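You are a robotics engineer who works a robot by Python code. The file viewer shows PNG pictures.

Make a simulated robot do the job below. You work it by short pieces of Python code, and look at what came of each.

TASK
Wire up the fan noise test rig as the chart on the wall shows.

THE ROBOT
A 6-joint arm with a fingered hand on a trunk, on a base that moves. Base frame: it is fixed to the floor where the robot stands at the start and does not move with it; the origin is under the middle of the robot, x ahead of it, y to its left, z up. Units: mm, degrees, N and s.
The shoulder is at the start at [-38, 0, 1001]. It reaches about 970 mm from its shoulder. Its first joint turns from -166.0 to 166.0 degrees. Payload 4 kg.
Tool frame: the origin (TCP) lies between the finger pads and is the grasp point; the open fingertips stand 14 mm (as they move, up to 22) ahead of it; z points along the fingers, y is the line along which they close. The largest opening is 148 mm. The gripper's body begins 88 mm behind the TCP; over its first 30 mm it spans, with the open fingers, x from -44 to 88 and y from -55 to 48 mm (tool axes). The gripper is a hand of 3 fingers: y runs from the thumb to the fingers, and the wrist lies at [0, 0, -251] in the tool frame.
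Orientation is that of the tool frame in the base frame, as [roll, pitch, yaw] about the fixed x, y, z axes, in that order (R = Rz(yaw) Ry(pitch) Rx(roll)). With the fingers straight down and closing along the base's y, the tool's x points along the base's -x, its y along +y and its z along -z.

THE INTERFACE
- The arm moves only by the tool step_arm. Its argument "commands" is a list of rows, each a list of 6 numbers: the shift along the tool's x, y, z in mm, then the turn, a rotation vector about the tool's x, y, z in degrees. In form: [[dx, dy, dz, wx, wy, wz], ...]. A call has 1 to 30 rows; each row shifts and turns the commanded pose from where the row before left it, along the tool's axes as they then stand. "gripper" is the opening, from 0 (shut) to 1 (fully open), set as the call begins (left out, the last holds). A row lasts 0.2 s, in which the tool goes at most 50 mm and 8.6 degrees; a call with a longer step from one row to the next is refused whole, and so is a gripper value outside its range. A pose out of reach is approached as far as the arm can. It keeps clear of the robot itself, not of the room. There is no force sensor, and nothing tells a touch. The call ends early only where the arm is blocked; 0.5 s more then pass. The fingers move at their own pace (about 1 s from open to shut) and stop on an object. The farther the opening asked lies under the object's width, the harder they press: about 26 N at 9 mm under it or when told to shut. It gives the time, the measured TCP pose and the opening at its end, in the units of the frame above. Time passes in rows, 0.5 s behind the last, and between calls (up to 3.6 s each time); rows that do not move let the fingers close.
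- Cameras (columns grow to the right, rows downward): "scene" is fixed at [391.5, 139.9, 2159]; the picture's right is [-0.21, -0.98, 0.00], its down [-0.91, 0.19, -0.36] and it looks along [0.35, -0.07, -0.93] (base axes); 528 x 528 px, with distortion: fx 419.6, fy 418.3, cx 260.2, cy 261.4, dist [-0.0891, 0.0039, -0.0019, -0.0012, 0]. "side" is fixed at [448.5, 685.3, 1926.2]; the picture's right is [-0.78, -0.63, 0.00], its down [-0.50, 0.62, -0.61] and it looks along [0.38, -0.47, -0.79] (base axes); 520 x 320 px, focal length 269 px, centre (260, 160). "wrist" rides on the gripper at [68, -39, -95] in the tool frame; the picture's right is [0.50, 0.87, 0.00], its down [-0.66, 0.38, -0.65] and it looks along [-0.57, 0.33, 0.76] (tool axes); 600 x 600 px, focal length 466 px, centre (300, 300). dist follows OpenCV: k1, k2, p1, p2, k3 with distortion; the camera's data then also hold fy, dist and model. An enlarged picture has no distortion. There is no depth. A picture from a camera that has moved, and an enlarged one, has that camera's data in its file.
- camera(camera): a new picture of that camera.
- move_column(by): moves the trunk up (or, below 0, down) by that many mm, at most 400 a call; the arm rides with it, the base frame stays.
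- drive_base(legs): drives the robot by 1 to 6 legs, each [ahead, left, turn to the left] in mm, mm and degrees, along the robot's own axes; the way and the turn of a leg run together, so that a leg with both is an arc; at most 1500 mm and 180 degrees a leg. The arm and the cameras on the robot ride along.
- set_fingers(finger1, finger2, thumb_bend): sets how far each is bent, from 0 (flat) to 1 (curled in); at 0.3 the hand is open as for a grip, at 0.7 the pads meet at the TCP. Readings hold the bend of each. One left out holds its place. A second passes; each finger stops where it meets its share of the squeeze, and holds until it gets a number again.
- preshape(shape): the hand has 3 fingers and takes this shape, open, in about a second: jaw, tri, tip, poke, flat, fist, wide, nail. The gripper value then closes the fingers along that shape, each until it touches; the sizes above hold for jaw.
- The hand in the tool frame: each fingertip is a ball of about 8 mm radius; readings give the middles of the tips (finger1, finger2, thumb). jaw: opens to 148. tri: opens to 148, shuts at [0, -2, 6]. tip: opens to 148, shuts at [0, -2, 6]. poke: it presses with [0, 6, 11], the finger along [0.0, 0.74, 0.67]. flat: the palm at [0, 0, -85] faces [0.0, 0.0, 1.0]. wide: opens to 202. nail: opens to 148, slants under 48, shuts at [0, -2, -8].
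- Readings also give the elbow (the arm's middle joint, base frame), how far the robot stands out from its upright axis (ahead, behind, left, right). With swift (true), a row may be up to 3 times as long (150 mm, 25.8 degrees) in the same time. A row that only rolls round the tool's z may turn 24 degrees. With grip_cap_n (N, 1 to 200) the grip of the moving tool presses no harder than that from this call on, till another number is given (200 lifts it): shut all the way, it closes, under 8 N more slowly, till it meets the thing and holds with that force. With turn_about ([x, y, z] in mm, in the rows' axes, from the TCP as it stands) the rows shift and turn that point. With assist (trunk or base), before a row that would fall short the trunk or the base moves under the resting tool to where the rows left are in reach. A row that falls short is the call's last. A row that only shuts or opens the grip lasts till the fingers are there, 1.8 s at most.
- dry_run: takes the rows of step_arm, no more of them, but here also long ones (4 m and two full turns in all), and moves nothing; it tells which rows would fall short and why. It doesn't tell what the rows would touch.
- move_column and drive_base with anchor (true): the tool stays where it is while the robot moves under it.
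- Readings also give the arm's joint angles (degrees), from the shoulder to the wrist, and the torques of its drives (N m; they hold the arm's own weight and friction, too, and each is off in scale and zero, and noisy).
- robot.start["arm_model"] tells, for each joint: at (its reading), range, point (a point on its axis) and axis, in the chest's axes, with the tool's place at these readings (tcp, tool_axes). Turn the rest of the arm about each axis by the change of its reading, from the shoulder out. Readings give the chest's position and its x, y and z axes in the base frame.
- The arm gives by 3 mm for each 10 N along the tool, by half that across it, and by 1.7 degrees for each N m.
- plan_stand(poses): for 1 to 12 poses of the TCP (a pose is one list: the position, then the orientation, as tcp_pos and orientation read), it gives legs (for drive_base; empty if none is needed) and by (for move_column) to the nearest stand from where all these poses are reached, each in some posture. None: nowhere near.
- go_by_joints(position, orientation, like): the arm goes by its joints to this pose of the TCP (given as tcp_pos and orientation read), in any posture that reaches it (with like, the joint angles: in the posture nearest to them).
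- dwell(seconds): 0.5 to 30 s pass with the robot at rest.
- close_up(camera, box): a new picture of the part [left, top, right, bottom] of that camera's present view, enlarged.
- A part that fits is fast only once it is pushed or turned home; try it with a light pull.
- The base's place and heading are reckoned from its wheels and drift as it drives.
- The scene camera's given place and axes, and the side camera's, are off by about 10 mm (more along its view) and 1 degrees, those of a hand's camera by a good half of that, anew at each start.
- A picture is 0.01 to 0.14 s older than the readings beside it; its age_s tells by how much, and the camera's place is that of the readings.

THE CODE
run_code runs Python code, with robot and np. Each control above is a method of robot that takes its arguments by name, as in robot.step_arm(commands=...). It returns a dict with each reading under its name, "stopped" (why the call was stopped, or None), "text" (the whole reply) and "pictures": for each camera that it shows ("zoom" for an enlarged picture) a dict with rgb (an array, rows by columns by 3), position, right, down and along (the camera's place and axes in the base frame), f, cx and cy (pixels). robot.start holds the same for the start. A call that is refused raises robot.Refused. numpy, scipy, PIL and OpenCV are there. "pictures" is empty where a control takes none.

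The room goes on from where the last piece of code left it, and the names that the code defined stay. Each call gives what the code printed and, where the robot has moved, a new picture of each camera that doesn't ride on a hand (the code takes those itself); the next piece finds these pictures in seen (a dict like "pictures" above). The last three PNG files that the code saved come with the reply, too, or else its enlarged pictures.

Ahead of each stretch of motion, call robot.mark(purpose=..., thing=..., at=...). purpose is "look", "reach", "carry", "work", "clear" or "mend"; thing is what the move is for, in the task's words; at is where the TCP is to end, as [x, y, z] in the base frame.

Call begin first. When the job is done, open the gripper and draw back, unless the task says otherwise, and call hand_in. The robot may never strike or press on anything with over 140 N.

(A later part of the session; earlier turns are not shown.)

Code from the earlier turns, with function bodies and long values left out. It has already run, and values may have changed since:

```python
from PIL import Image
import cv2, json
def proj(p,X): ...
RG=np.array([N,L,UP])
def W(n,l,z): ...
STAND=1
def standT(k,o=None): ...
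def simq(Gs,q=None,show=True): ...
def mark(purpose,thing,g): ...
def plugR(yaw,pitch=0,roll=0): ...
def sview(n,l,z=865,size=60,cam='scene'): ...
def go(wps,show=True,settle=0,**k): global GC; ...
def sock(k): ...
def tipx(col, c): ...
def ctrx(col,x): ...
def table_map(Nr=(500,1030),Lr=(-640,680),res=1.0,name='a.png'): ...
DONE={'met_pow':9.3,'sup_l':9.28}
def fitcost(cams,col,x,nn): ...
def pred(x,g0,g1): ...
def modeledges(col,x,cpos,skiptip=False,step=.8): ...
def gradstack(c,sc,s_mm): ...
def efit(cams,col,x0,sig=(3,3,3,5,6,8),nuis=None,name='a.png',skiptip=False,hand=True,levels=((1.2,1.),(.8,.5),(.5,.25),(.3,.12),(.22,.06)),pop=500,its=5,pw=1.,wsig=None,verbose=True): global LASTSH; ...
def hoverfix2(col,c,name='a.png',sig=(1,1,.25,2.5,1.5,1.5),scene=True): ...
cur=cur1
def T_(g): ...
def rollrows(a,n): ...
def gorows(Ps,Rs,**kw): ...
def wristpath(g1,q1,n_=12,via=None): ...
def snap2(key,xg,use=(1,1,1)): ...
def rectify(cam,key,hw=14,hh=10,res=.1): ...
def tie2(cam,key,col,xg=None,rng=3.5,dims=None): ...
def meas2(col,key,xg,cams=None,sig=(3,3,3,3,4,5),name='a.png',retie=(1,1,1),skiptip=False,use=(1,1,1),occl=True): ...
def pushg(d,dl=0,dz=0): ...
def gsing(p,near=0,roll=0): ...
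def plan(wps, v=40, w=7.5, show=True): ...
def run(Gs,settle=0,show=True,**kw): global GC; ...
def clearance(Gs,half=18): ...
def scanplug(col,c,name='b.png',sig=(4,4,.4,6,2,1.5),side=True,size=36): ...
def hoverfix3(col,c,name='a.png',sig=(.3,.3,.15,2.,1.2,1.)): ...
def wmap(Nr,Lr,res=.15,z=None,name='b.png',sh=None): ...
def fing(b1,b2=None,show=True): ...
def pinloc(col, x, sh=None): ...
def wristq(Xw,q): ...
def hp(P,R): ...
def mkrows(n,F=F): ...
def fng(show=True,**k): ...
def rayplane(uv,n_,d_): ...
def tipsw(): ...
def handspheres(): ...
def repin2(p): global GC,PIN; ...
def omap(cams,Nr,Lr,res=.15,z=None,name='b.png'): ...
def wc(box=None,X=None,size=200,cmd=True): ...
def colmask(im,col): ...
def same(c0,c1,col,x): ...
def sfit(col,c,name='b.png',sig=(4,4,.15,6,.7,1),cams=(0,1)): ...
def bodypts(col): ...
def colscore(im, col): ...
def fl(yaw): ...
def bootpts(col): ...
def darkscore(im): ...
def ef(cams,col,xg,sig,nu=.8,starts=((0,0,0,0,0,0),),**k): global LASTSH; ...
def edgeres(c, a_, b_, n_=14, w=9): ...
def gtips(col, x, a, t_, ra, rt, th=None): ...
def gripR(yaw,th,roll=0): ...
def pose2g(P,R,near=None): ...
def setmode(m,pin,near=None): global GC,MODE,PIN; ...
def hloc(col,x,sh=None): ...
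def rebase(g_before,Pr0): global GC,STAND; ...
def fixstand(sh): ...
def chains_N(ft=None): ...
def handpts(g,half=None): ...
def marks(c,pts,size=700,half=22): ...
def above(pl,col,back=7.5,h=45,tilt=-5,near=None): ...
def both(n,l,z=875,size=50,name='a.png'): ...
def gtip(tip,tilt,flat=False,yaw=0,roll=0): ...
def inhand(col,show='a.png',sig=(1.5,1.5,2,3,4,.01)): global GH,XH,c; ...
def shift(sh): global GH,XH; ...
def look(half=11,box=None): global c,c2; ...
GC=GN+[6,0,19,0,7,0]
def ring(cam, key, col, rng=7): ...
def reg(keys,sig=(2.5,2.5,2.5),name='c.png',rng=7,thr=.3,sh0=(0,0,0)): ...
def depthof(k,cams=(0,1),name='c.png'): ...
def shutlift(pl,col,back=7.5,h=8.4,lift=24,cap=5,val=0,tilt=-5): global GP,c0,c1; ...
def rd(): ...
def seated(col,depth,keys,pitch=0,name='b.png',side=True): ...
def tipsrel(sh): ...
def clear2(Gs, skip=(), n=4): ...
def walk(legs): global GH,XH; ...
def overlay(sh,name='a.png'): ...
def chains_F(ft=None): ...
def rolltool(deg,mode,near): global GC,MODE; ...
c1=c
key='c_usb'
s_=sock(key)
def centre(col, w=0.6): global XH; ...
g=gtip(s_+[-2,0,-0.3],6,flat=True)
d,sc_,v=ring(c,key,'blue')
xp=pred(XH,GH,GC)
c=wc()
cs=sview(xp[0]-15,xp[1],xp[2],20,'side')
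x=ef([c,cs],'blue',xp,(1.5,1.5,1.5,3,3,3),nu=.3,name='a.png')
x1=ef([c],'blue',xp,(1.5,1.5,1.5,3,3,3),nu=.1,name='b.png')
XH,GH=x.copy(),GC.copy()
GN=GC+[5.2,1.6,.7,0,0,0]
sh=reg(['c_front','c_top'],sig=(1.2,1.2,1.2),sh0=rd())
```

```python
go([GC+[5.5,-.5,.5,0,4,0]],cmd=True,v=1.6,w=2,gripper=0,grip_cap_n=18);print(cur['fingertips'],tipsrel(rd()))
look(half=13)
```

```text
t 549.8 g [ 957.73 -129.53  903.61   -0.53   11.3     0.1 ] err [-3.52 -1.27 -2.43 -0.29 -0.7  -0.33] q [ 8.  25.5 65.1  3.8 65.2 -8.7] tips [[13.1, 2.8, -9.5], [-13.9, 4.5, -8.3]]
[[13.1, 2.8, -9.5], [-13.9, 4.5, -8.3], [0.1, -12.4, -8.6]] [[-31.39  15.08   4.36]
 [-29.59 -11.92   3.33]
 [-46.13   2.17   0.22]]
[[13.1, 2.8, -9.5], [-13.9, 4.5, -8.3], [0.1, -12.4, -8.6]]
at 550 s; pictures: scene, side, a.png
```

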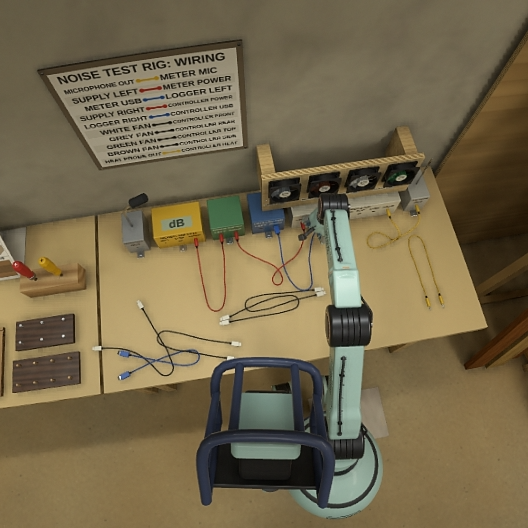

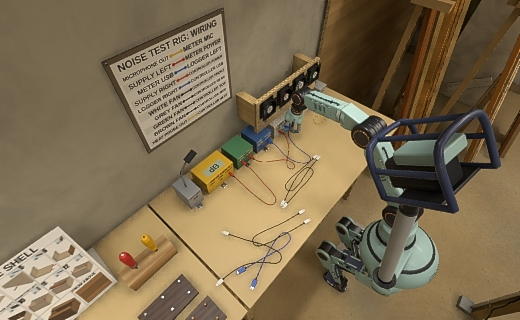

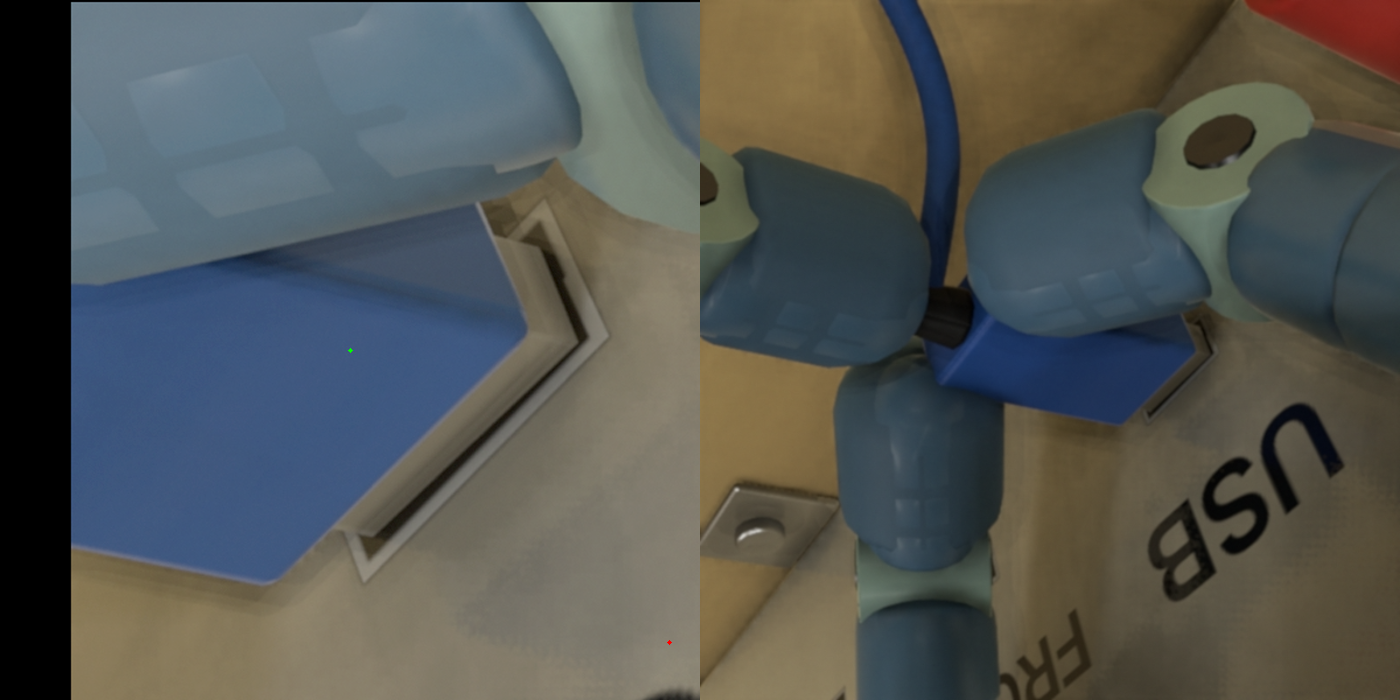

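```python
go([GC+[6,-1,1,0,3,0]],cmd=True,v=2.5,w=2,gripper=0,grip_cap_n=24);print(cur['fingertips'],tipsrel(rd()),clear2([GC+np.r_[rd(),0,0,0]]))
look(half=13)
```

```text
t 550.8 g [ 962.03 -131.56  904.41   -0.43   14.4     0.1 ] err [-5.22 -2.3  -2.63 -0.19 -0.6  -0.33] q [ 8.  24.2 68.   4.3 60.6 -9.1] tips [[12.6, 2.8, -9.0], [-14.3, 2.9, -8.9]]
[[12.6, 2.8, -9.0], [-14.3, 2.9, -8.9], [-0.3, -12.2, -9.7]] [[-26.98  12.55   4.41]
 [-26.97 -14.35   4.14]
 [-41.7   -0.26   1.11]] [(2.6, 'device', 'f2pip'), (2.8, 'device', 'f1pip'), (7.1, 'c_pow', 'f1dip'), (25.3, 'fans', 'body')]
[[12.6, 2.8, -9.0], [-14.3, 2.9, -8.9], [-0.3, -12.2, -9.7]]
at 551 s; pictures: scene, side, a.png
```

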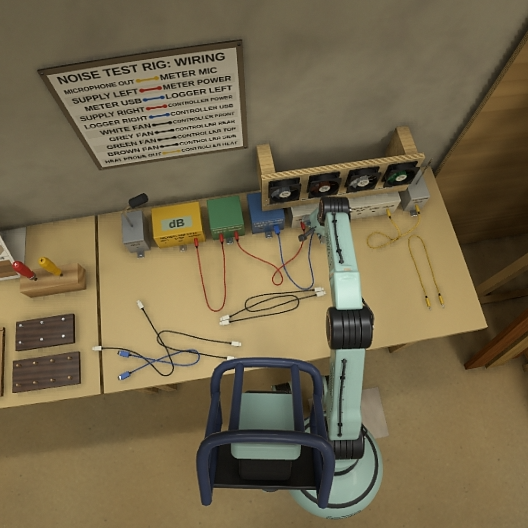

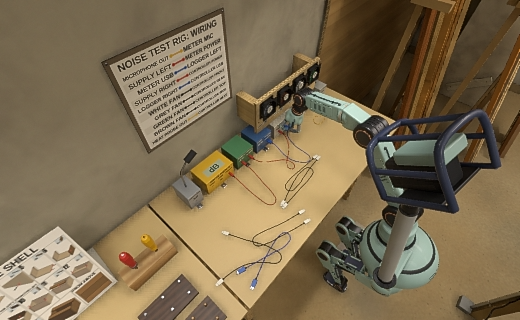

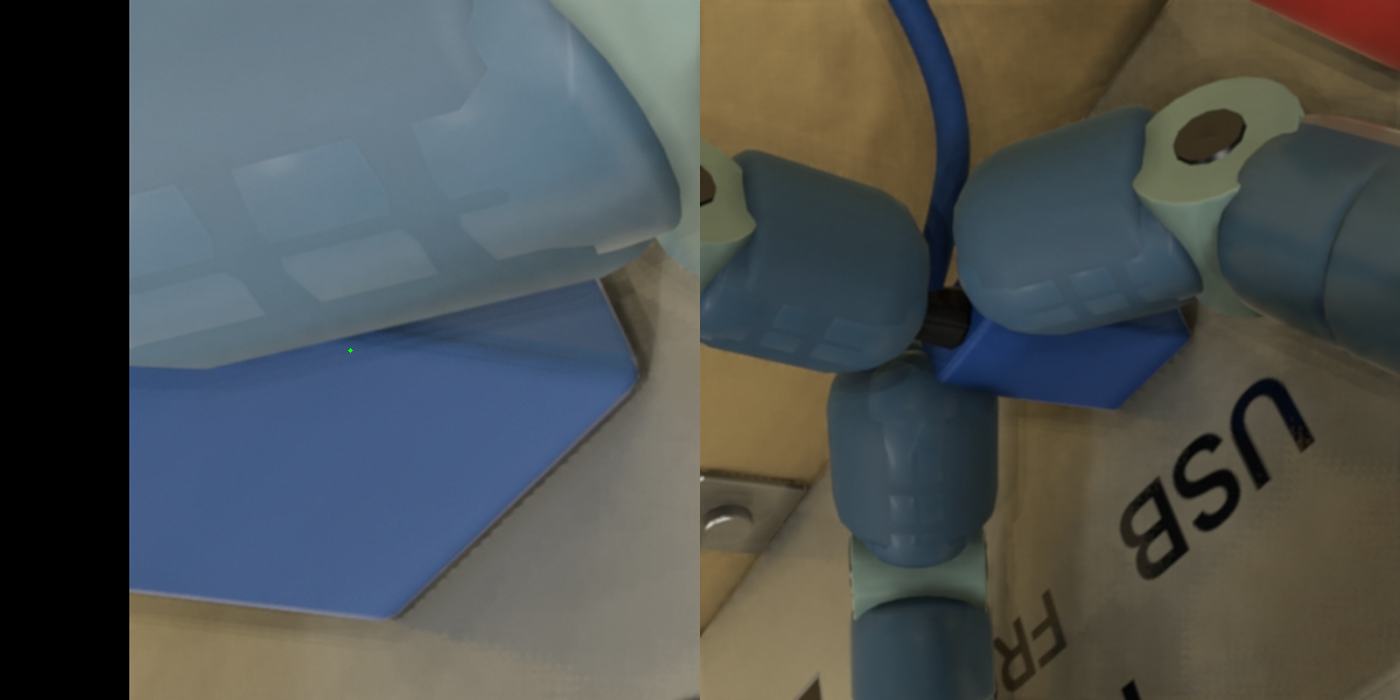

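```python
g=GC+[-60,-40,30,-10,-12,0]
mark('clear','blue plug at CONTROLLER USB',g)
go([GC+[-6,0,0,0,0,0]],cmd=True,v=6,gripper=0.22,grip_cap_n=6)
go([GC+[-12,0,14,0,-1,0],g],cmd=True,v=20)
DONE['c_usb']=depthof('c_usb',cams=(1,),name='b.png')
table_map((540,1000),(-560,680),name='a.png',res=.65)
```

```text
t 551.7 g [ 961.56 -131.47  904.85   -0.33   14.8     0.1 ] err [ 0.31 -2.22 -2.19 -0.09 -0.2  -0.33] q [ 8.1 23.5 69.   4.5 59.8 -9.4] tips [[22.3, 11.5, -8.2], [-22.0, 12.0, -9.2]]
t 553.5 g [ 909.28 -170.09  937.43  -10.33    2.6     0.3 ] err [ 2.03 -0.84  0.39 -0.09 -0.4  -0.13] q [12.4 23.4 62.7  3.3 78.3 -2.6] tips [[20.9, 12.1, -8.7], [-20.9, 13.2, -8.1]]
c_usb depth 8.8 of 8.6 off [-0.03 -0.16] [ 0.76 -0.64  0.84]
at 553 s; pictures: scene, side, b.png, a.png
```

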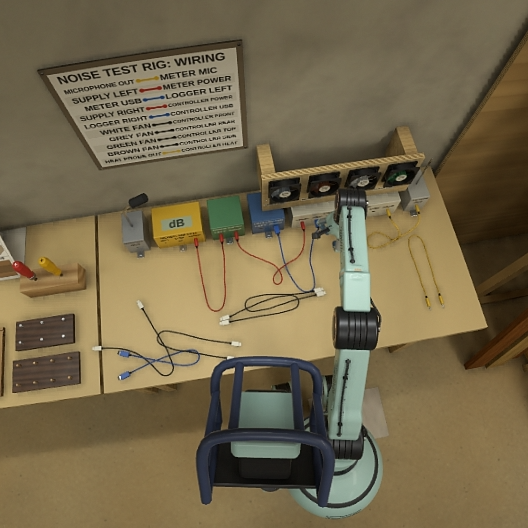

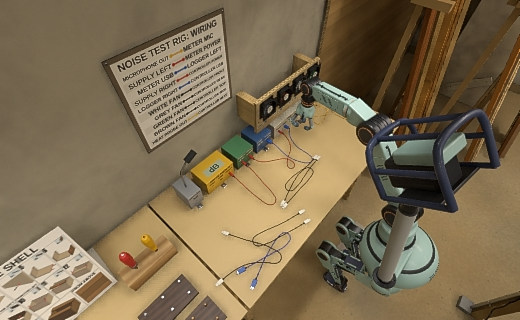

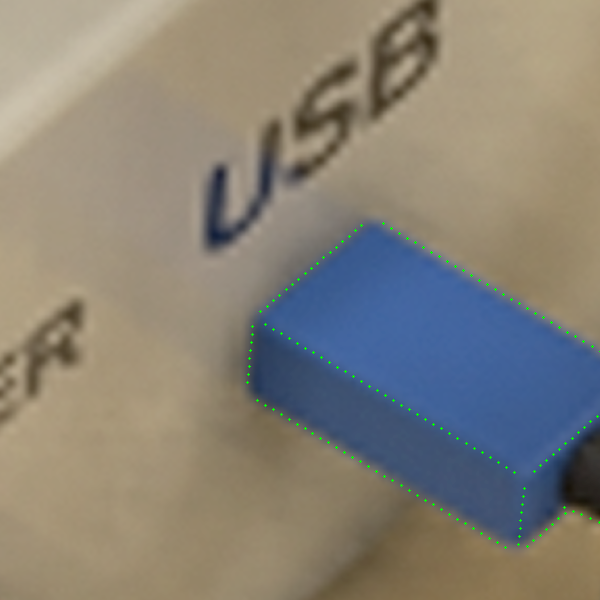

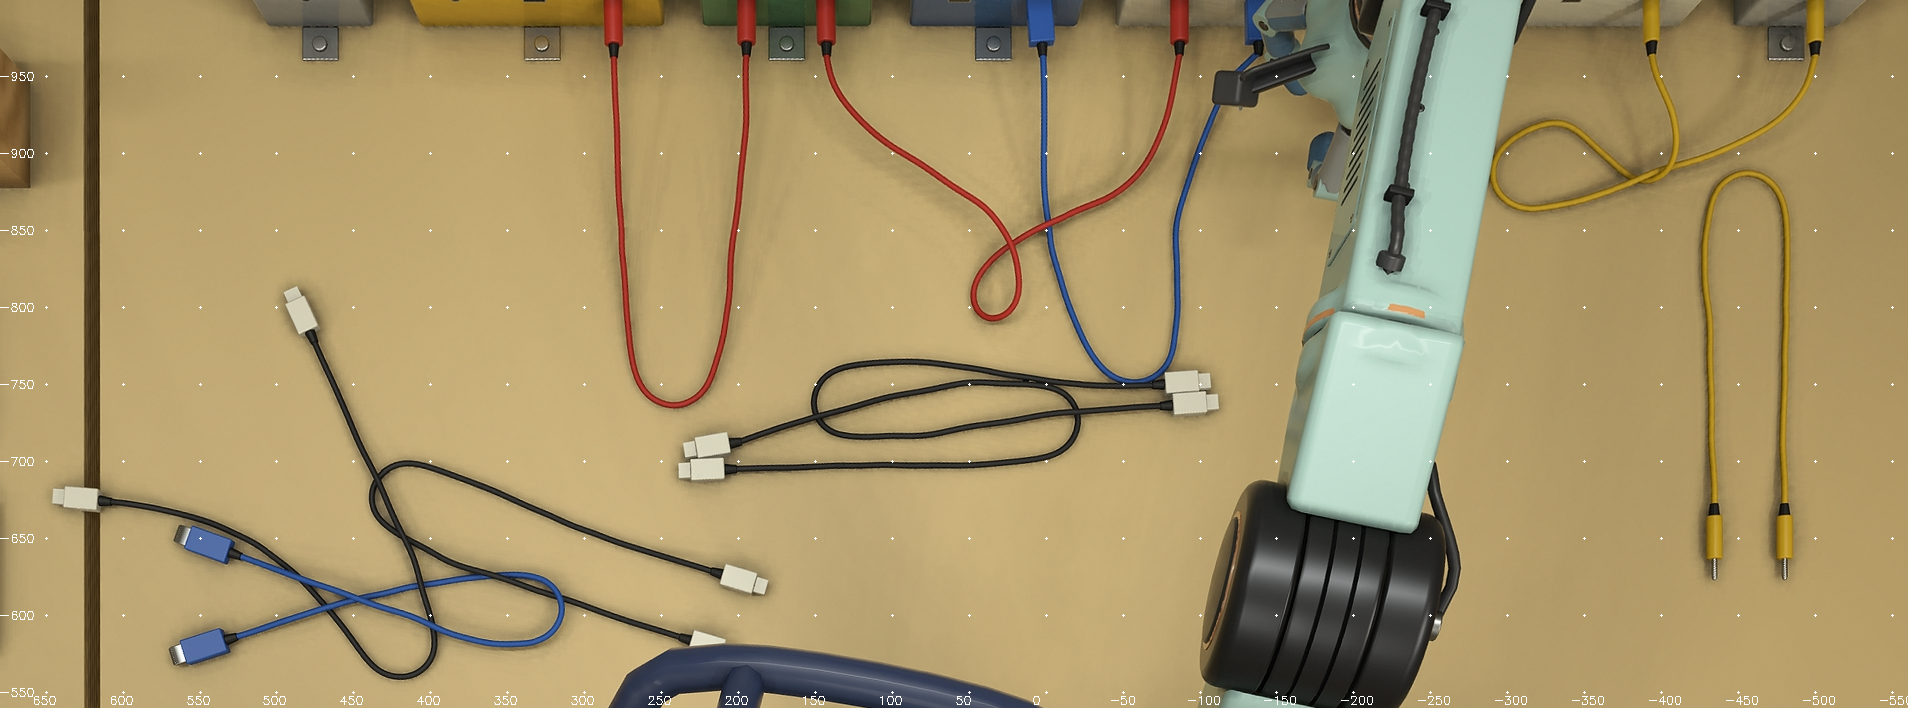

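```python
pl=sfit('yellow',(651,-434,180),'b.png',cams=(0,));THING='yellow plug to MICROPHONE OUT'
ga=above(pl,'yellow',back=9,h=18,near=-180)
wps=[np.r_[780,-330,940,-95,0,0],ga+[4,6,24,14,0,0],ga]
Gs,ok=plan(wps,v=44,w=8.4);simq(Gs);print(clear2(Gs))
if ok:
    mark('reach','yellow plug for MICROPHONE OUT',ga+[0,0,-9,0,0,0]);run(Gs,gripper=0.15)
    HB=(190,160,490,460);c=wc();xg=tipx('yellow',pl);x=ef([c],'yellow',xg,(.8,.8,.15,2,.5,.01),nu=2.5,name='a.png');print(rd())
```

```text
yellow [ 651.07 -433.97  180.36] z 4.9 [-0.06  0.32]
22 rows 1 0 every row is in reach []
n 22 end q [ 53.  15.  93.  17.  61. 120.] min [13. 14. 65.  3. 61.  1.] max [ 53.  22.  93.  17.  77. 120.] step [3. 1. 2. 1. 3. 8.] err 0.0
[(8.4, 'table', 'f2tip'), (9.1, 'table', 'f1tip'), (11.7, 'table', 'thtip'), (42.3, 'c_usb', 'f1dip')]
t 558.2 g [ 657.14 -435.06  880.24 -179.73   -4.8     0.1 ] err [ 1.07 -1.12  2.64 -0.1   0.2   0.1 ] q [ 52.8  15.7  92.4  16.2  61.9 120.1] tips [[16.6, 9.9, -7.9], [-16.0, 9.5, -7.9]]
tip [ 622.76 -434.55  864.48] ypr [181.11  -0.05  -0.  ] shift [ 2.14 -0.45  1.94] sc 185 
  f1 [ 9.15 17.1  14.72] th [  8.33 -15.49  14.75] pin [ 6.55  0.53 15.02]
[1.17 0.88 2.44]
at 558 s; pictures: scene, side, b.png, a.png
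```

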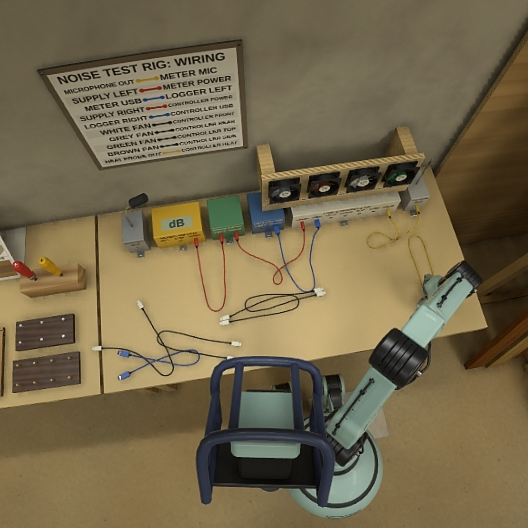

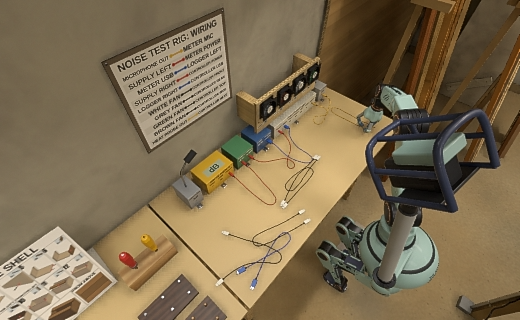

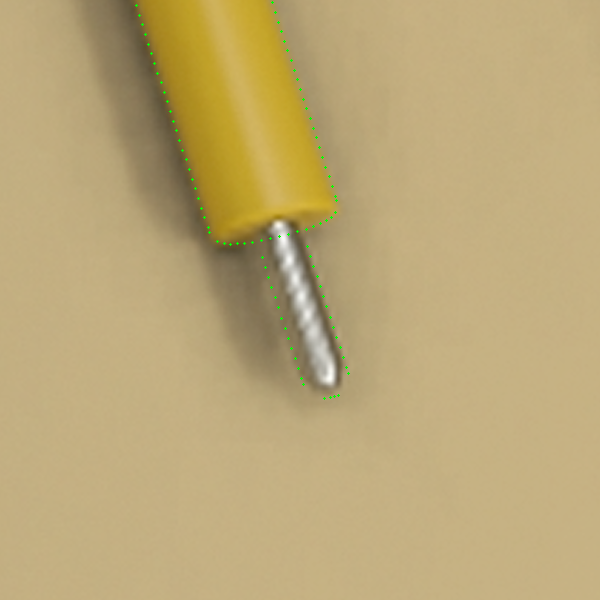

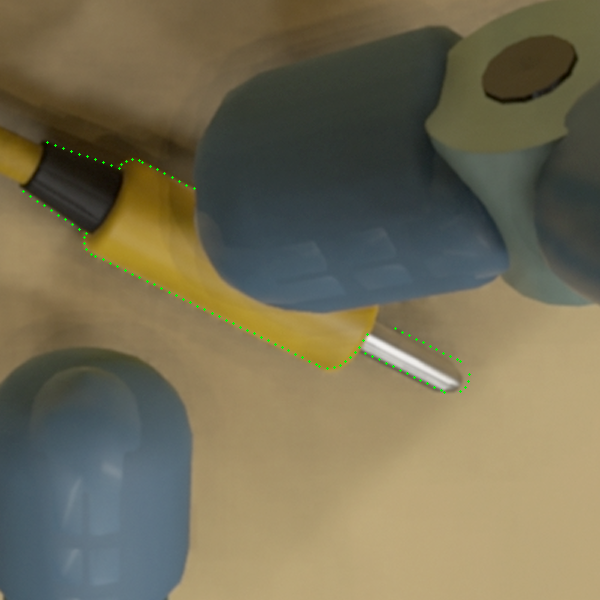

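```python
GC[:3]+=LASTSH;pl=ctrx('yellow',x)
shutlift(pl,'yellow',back=10.5,h=8.5,val=0,cap=5,tilt=-8)
xg=tipx('yellow',pl)+[0,0,24+8,0,12,0]
x=ef([c1],'yellow',xg,(3,3,6,5,10,.01),nu=.1,starts=((0,0,0,0,0,0),(0,0,-8,0,-12,0),(0,0,6,0,10,0)),name='a.png')
```

```text
t 559.0 g [ 653.66 -434.37  868.37 -178.73   -7.4     0.1 ] err [-0.59 -0.44  0.27  0.16  0.6   0.1 ] q [ 54.   15.2  95.7  19.6  58.4 115.6] tips [[16.6, 9.9, -7.9], [-16.0, 9.5, -7.9]]
shut 560.6 [[9.9, 4.2, -7.7], [-10.9, 3.9, -8.4], [-0.2, -9.2, -10.2]] 6.9
t 561.7 g [ 652.6  -435.13  891.57 -178.73   -7.4     0.1 ] err [-1.65 -1.19 -0.53  0.16  0.6   0.1 ] q [ 54.4  13.8  93.7  19.1  61.6 116.4] tips [[9.9, 4.2, -7.7], [-10.9, 3.9, -8.4]]
lifted [[9.9, 4.2, -7.7], [-10.9, 3.9, -8.4], [-0.2, -9.2, -10.2]] 6.6
tip [ 617.12 -432.66  897.48] ypr [178.4   13.53   0.  ] shift [ 0.01 -0.    0.01] sc 151 
  f1 [0.98 9.98 4.51] th [  1.92 -10.8    5.04] pin [4.61 0.25 3.47]
at 562 s; pictures: scene, side, a.png
```

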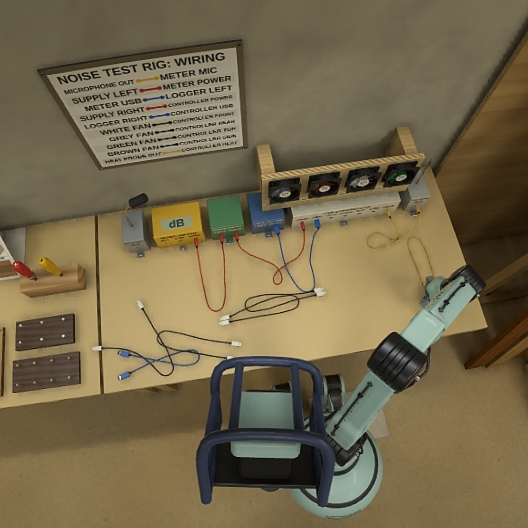

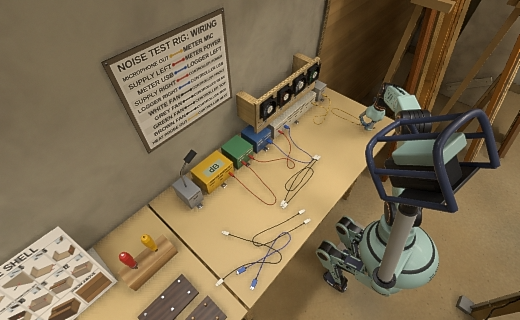

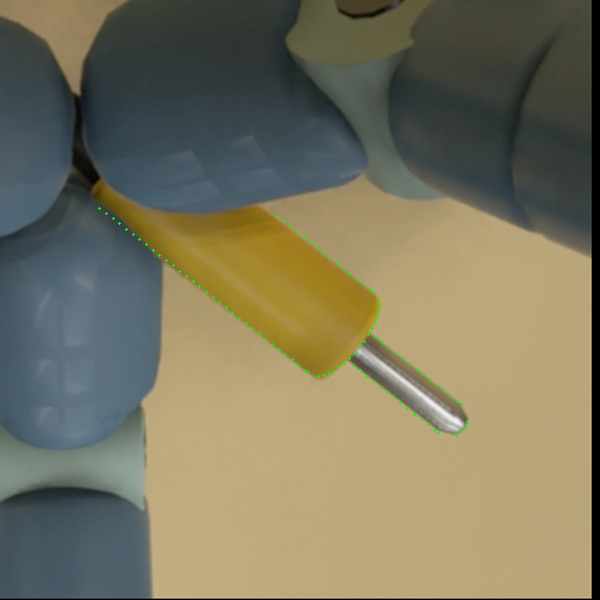

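```python
XH,GH=x.copy(),GC.copy()
a=sview(1010,470,980,70);b=sview(1010,470,980,90,'side')
ia=a['rgb'].copy();ib=b['rgb'].copy()
for im,cm in ((ia,a),(ib,b)):
    for n_,cl in ((984.4,(255,0,0)),(1019.4,(0,255,0))):
        for z_ in np.arange(950,1101,25): cv2.circle(im,tuple(proj(cm,W(n_,473,z_)).round().astype(int).tolist()),2,cl,-1)
Image.fromarray(np.hstack([cv2.resize(ia,(700,700)),cv2.resize(ib,(1137,700))])).save('a.png')
```

```text
at 562 s; pictures: a.png
```

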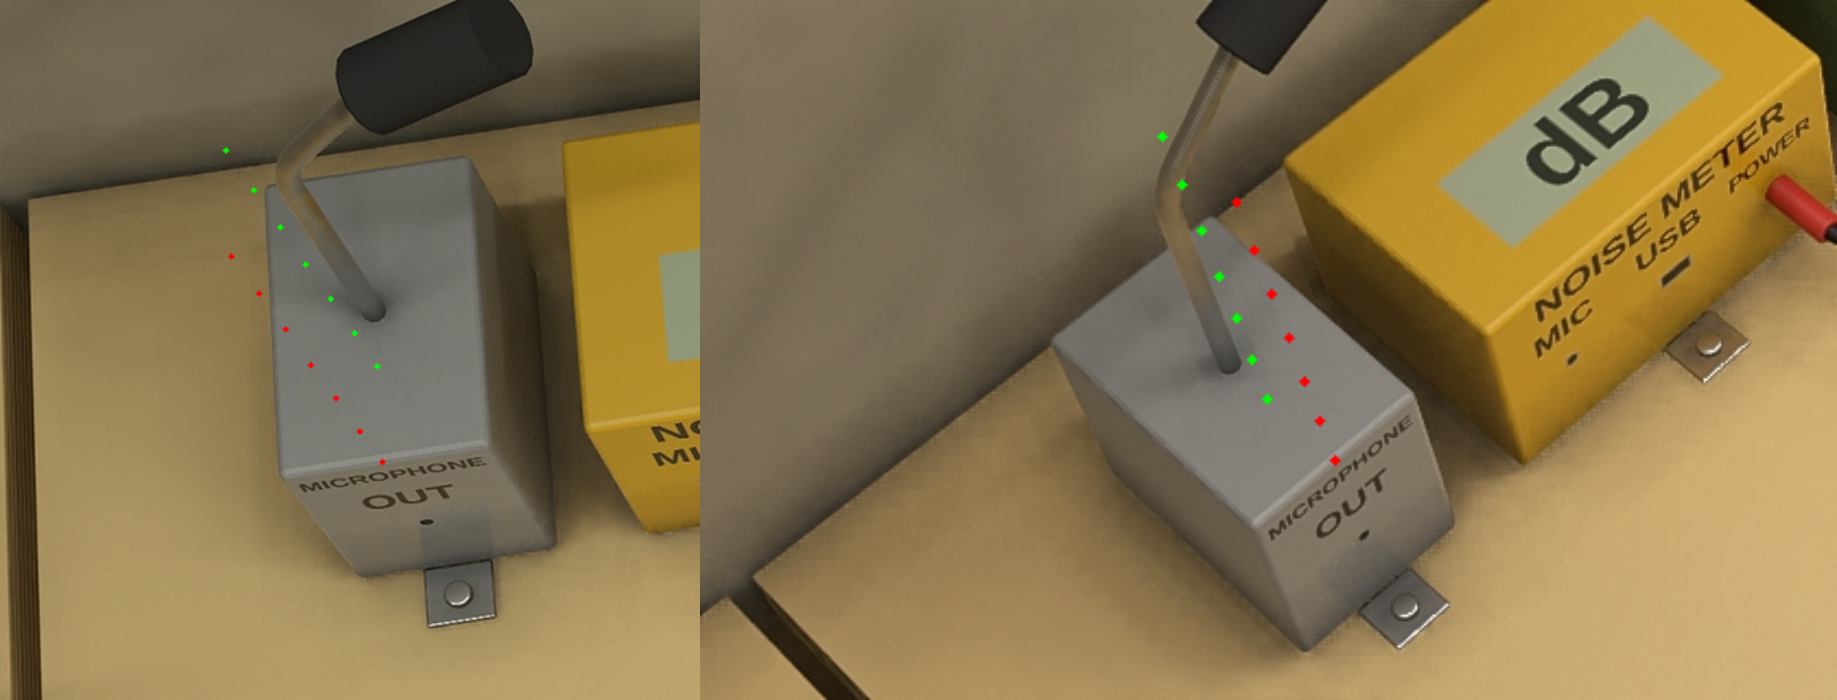

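```python
wps=[np.r_[690,-440,1000,-140,5,0],np.r_[700,-440,1180,-85,28,0],np.r_[690,-425,1330,-50,52,0],np.r_[690,-390,1415,-35,64,0]]
Gs,ok=plan(wps,v=38,w=8.2);Q,E=simq(Gs)
if ok:
    mark('carry',THING,np.r_[950,473,888,0,4,0]);run(Gs);c2=wc();print(same(c1,c2,'yellow',XH),cur['fingertips'],cur['elbow'])
    Image.fromarray(c2['rgb']).save('a.png')
```

```text
22 rows 1 0 every row is in reach []
n 22 end q [ 72.  -9.  58.  43.  67. -25.] min [ 44.  -9.  57.  -9.  64. -25.] max [ 72.  18.  91.  43.  91. 114.] step [ 5.  3.  6. 11.  6. 10.] err 0.0
t 566.6 g [ 692.07 -391.2  1413.26  -35.23   63.8    -0.3 ] err [ 2.07 -1.2  -1.74 -0.23 -0.2  -0.3 ] q [ 71.6  -8.4  57.5  41.8  66.8 -24. ] tips [[9.8, 3.6, -8.0], [-9.8, 2.7, -8.6]]
0.8680592751294411 [[9.8, 3.6, -8.0], [-9.8, 2.7, -8.6], [-0.5, -8.7, -10.2]] [385.0, -57.8, 1284.9]
at 567 s; pictures: scene, side, a.png
```

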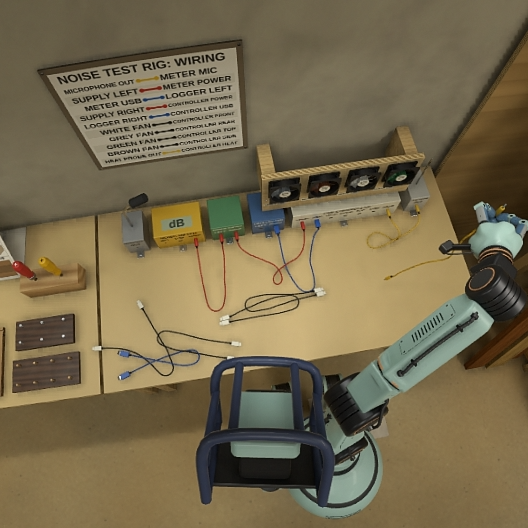

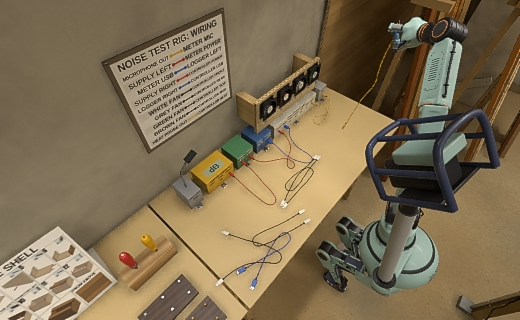

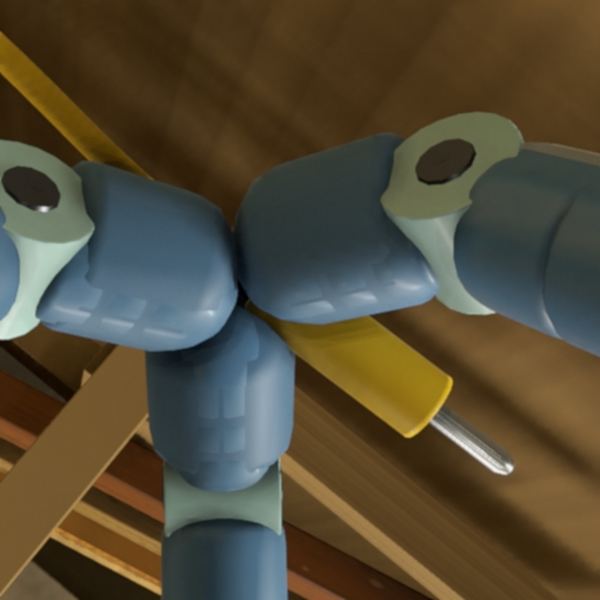

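```python
walk([[0,333,0]]);c2=wc();print(same(c1,c2,'yellow',pred(x,GP+[0,0,24,0,0,0],GP+[0,0,24,0,0,0])),cur['fingertips'],cur['stands out'])
print('shoulder',RG@(standT(STAND)[0]@(np.array(cur['chest position'])+np.array(cur['chest axes']).reshape(3,3)[0]*30)+standT(STAND)[1]))
key='mic_out';s_=sock(key);G_=GC.copy();GC[3]=0;gp=gtip(s_+[-18,0,4],3);GC[:]=G_;print(gp,pred(XH,GH,gp))
wps=[np.r_[760,170,1412,-15,66,0],np.r_[755,355,1400,0,64,0],np.r_[790,350,1310,0,54,0],np.r_[860,350,1170,0,38,0],np.r_[870,430,1040,0,20,0],gp+[-45,0,45,0,4,0],gp]
Gs,ok=plan(wps,v=34,w=7);Q,E=simq(Gs);print(clear2(Gs))
```

```text
None [350.4, 260.8, -3.1] 574.1
GC [ 692.93  -54.49 1415.8   -34.8    64.      0.1 ] bias [-2.07  1.2   1.74  0.23  0.2   0.3 ]
0.7559364399214425 [[9.8, 3.6, -8.0], [-9.8, 2.7, -8.6], [-0.5, -8.7, -10.2]] [392.0, 316.0, 347.0, 376.0]
shoulder [304.83 282.42 916.94]
[930.91 473.07 891.3    2.89   3.     0.  ] [966.36 472.86 903.66  -0.    24.51   0.57]
32 rows 1 0 would fall short: row 2, 3, 4, 5, 6, 7, 8, 9, 10, 11, 12, 13, 14, 15, 16, 17, 18, 19, 20, 21, 22, 23, 24, 25, 26, 27, 28, 29, 30 (row 2: the arm would meet the robot's body; short by 38.0 mm and 3.0 degrees; another posture of the arm reaches the las []
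n 32 end q [-20.  32.  56.  -5.  77.  17.] min [-38. -26.  56. -42.  56. -25.] max [71. 32. 81. 43. 77. 30.] step [14.  6.  7. 13.  3.  9.] err 0.0
[(22.4, 'table', 'f1tip'), (23.0, 'table', 'f2tip'), (23.9, 'table', 'thtip'), (25.3, 'device', 'f2pip')]
at 575 s; pictures: scene, side, 1633_zoom.png
```

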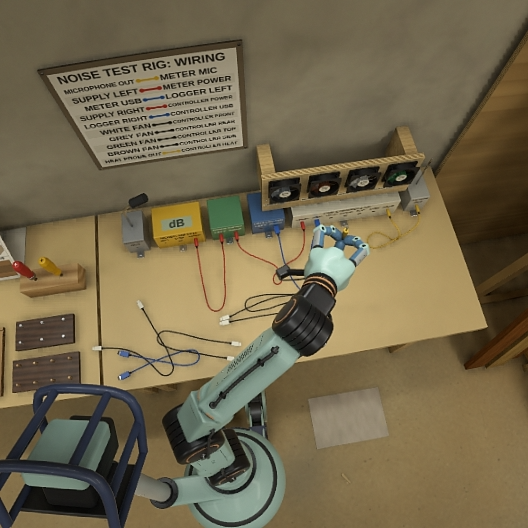

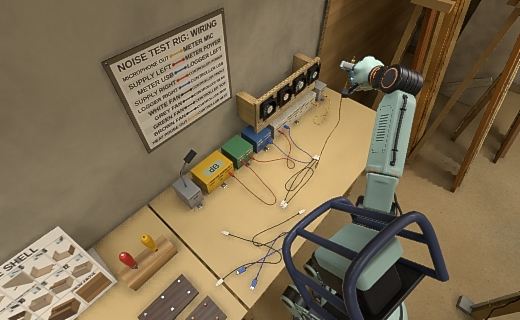

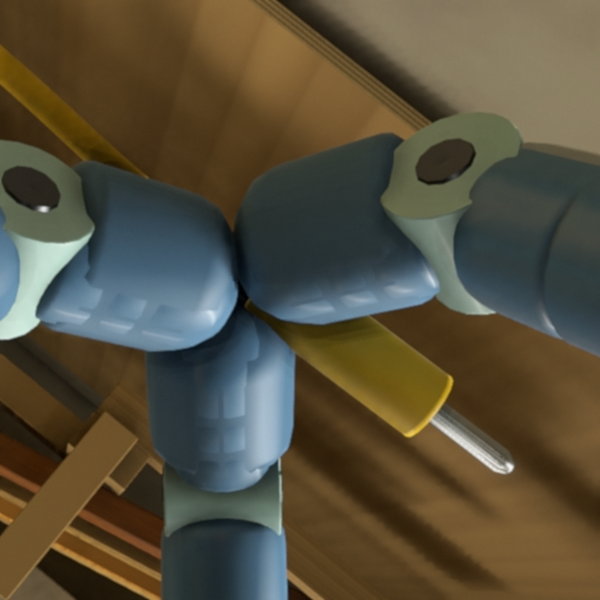

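```python
for n_,t in ((800,64),(850,64),(850,72),(800,80),(850,80)):
    wps=[np.r_[n_-30,30,1412,-28,t,0],np.r_[n_,200,1410,-8,t,0],np.r_[n_-15,350,1400,5,t,0],np.r_[n_+5,360,1300,5,t-12,0],np.r_[870,345,1170,2,40,0],np.r_[875,430,1040,0,20,0],gp+[-45,0,45,0,4,0],gp]
    print(n_,t,end=' ');Gs,ok=plan(wps,v=34,w=7)
```

```text
800 64 33 rows 1 0 every row is in reach []
850 64 33 rows 1 0 every row is in reach []
850 72 33 rows 1 0 every row is in reach []
800 80 33 rows 1 0 would fall short: row 1, 2, 3, 4, 5, 6, 7, 8, 9, 10, 11, 12, 13, 14, 15, 16, 17, 18, 19, 20, 21, 22, 23, 24, 25, 26, 27, 28, 29, 30 (row 1: the arm would meet the robot's body; short by 6.0 mm and 1.0 degrees; another posture of the arm reaches the l []
850 80 34 rows 1 0 every row is in reach []
at 578 s; pictures: scene, side
```

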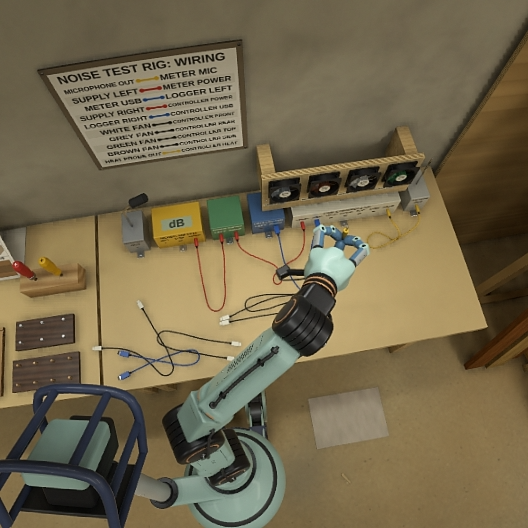

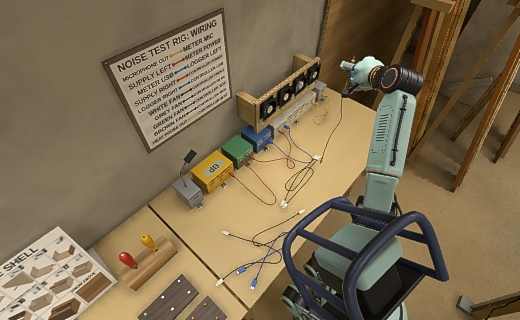

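```python
wps=[np.r_[770,30,1412,-28,64,0],np.r_[800,200,1412,-8,64,0],np.r_[775,365,1405,5,62,0]]
Gs,ok=plan(wps,v=34,w=7)
if ok:
    run(Gs);print(cur['fingertips'])
    a=sview(780,365,900,120);b=sview(780,365,1000,160,'side');Image.fromarray(np.hstack([cv2.resize(a['rgb'],(700,700)),cv2.resize(b['rgb'],(1137,700))])).save('a.png')
```

```text
16 rows 1 0 every row is in reach []
t 582.0 g [ 781.04  363.34 1400.5     4.47   61.7    -0.1 ] err [ 6.04 -1.66 -4.5  -0.53 -0.3  -0.1 ] q [-29.4 -18.8  64.1 -27.   64.   18.5] tips [[9.8, 3.6, -8.0], [-9.8, 2.7, -8.6]]
[[9.8, 3.6, -8.0], [-9.8, 2.7, -8.6], [-0.5, -8.7, -10.2]]
at 582 s; pictures: scene, side, a.png
```

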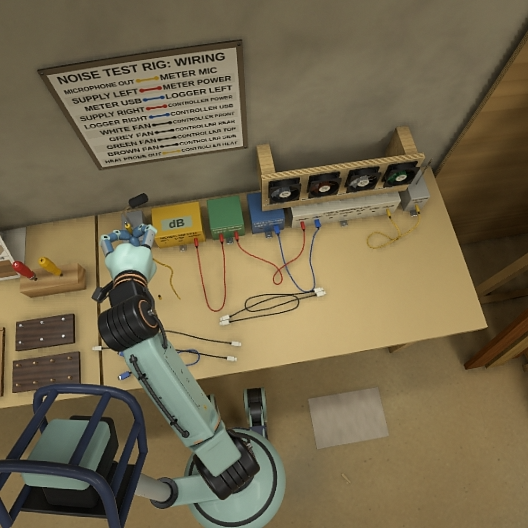

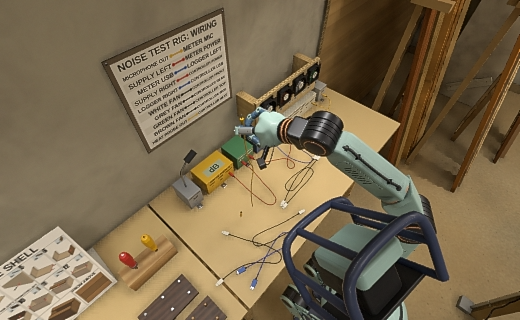

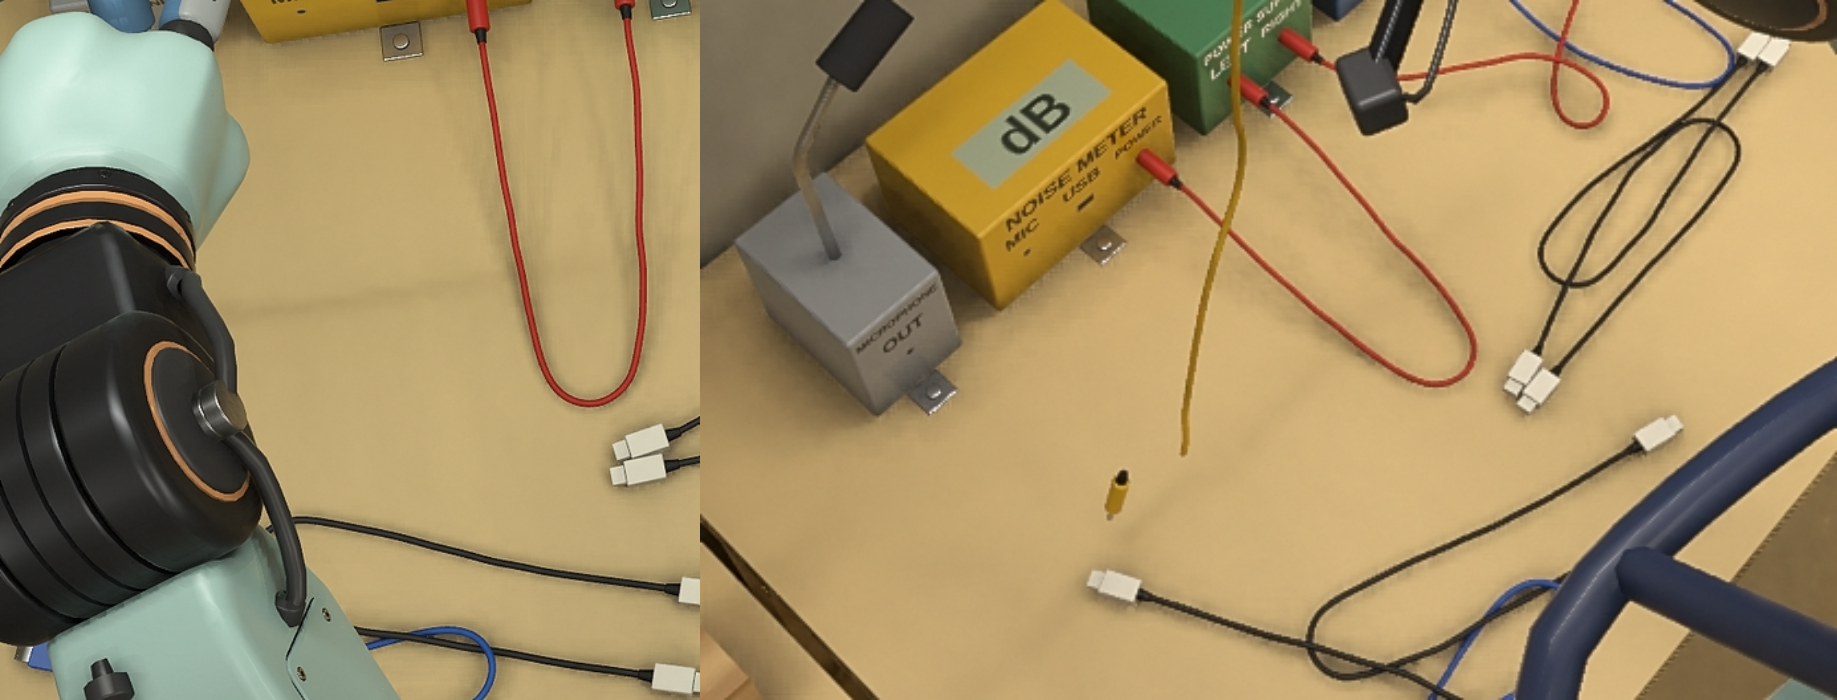

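```python
V=[]
for i in range(3):
    b=sview(780,390,930,90,'side');V.append(cv2.resize(b['rgb'],(650,400)))
Image.fromarray(np.hstack(V)).save('a.png');print(robot.camera(camera='side')['text'][:300])
```

```text
taken
at 587 s; pictures: a.png
```

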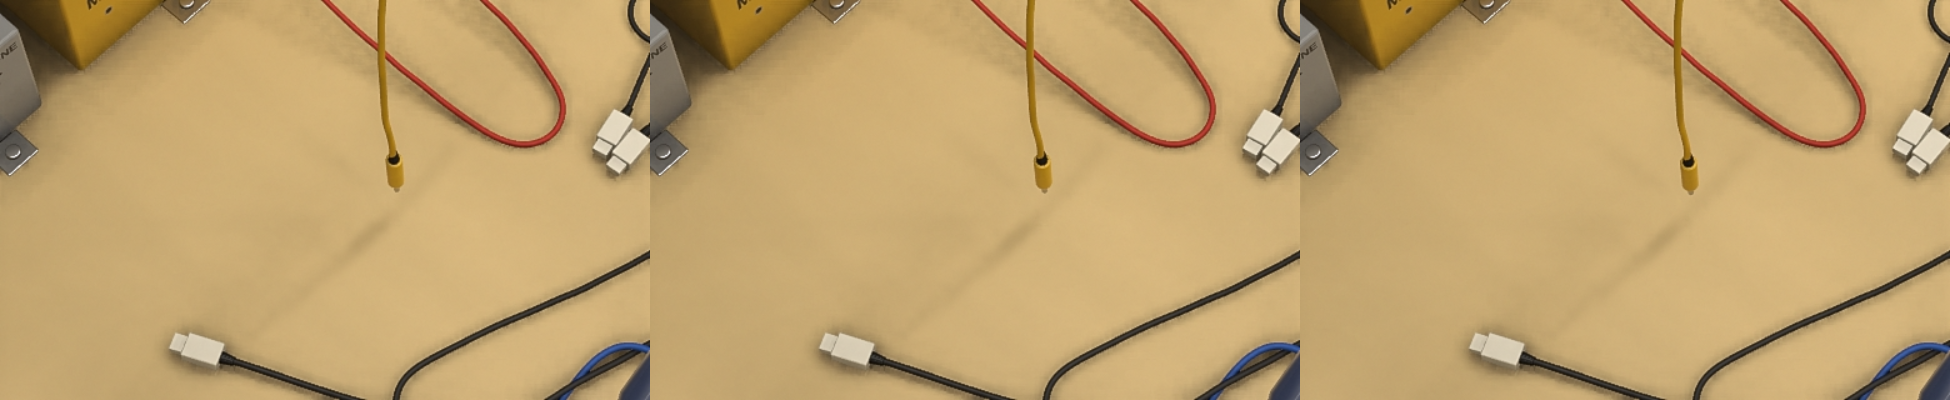

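```python
wps=[np.r_[850,368,1398,5,62,0],np.r_[842,370,1362,5,58,0],np.r_[790,378,1285,5,50,0],np.r_[745,400,1170,3,36,0],np.r_[765,455,1050,2,20,0],gp+[-70,2,55,0,6,0],gp]
Gs,ok=plan(wps,v=26,w=7);print(clear2(Gs))
if ok:
    run(Gs);HB=(200,190,500,490);x=inhand('yellow');sh=reg(['mic_out','met_mic','met_usb'],sig=(4,4,1.5),rng=9,sh0=rd());print(rd())
    table_map((540,1000),(100,680),name='b.png',res=.65)
```

```text
29 rows 1 0 every row is in reach []
[(22.4, 'table', 'f1tip'), (23.0, 'table', 'f2tip'), (23.9, 'table', 'thtip'), (25.3, 'device', 'f2pip')]
t 593.9 g [933.5  469.47 885.83   2.47   2.6   -0.2 ] err [ 2.59 -3.6  -5.46 -0.43 -0.4  -0.2 ] q [-19.3  32.4  55.8  -5.6  76.9  17.1] tips [[9.8, 3.6, -8.0], [-9.8, 2.7, -8.6]]
tip [967.82 474.5  899.81] ypr [ 1.86 20.43  0.57] shift [-0.02  0.01  0.01] sc 69 
  f1 [0.51 9.56 6.07] th [  0.17 -10.05   6.98] pin [ 4.4  -0.18  4.93]
mic_out [0.  8.9 3.5] 0.67
met_mic [ 0.  -8.1 -9. ] 0.18
met_usb [0.  7.2 3.5] 0.89
shift [ 1.38 -9.59 -4.48] rot [-0.03 -0.02 -0.03] sd [0.75 0.51 0.58] chi 4.7
[ 2.69 -1.6  -5.66]
at 594 s; pictures: scene, side, a.png, c.png, b.png
```

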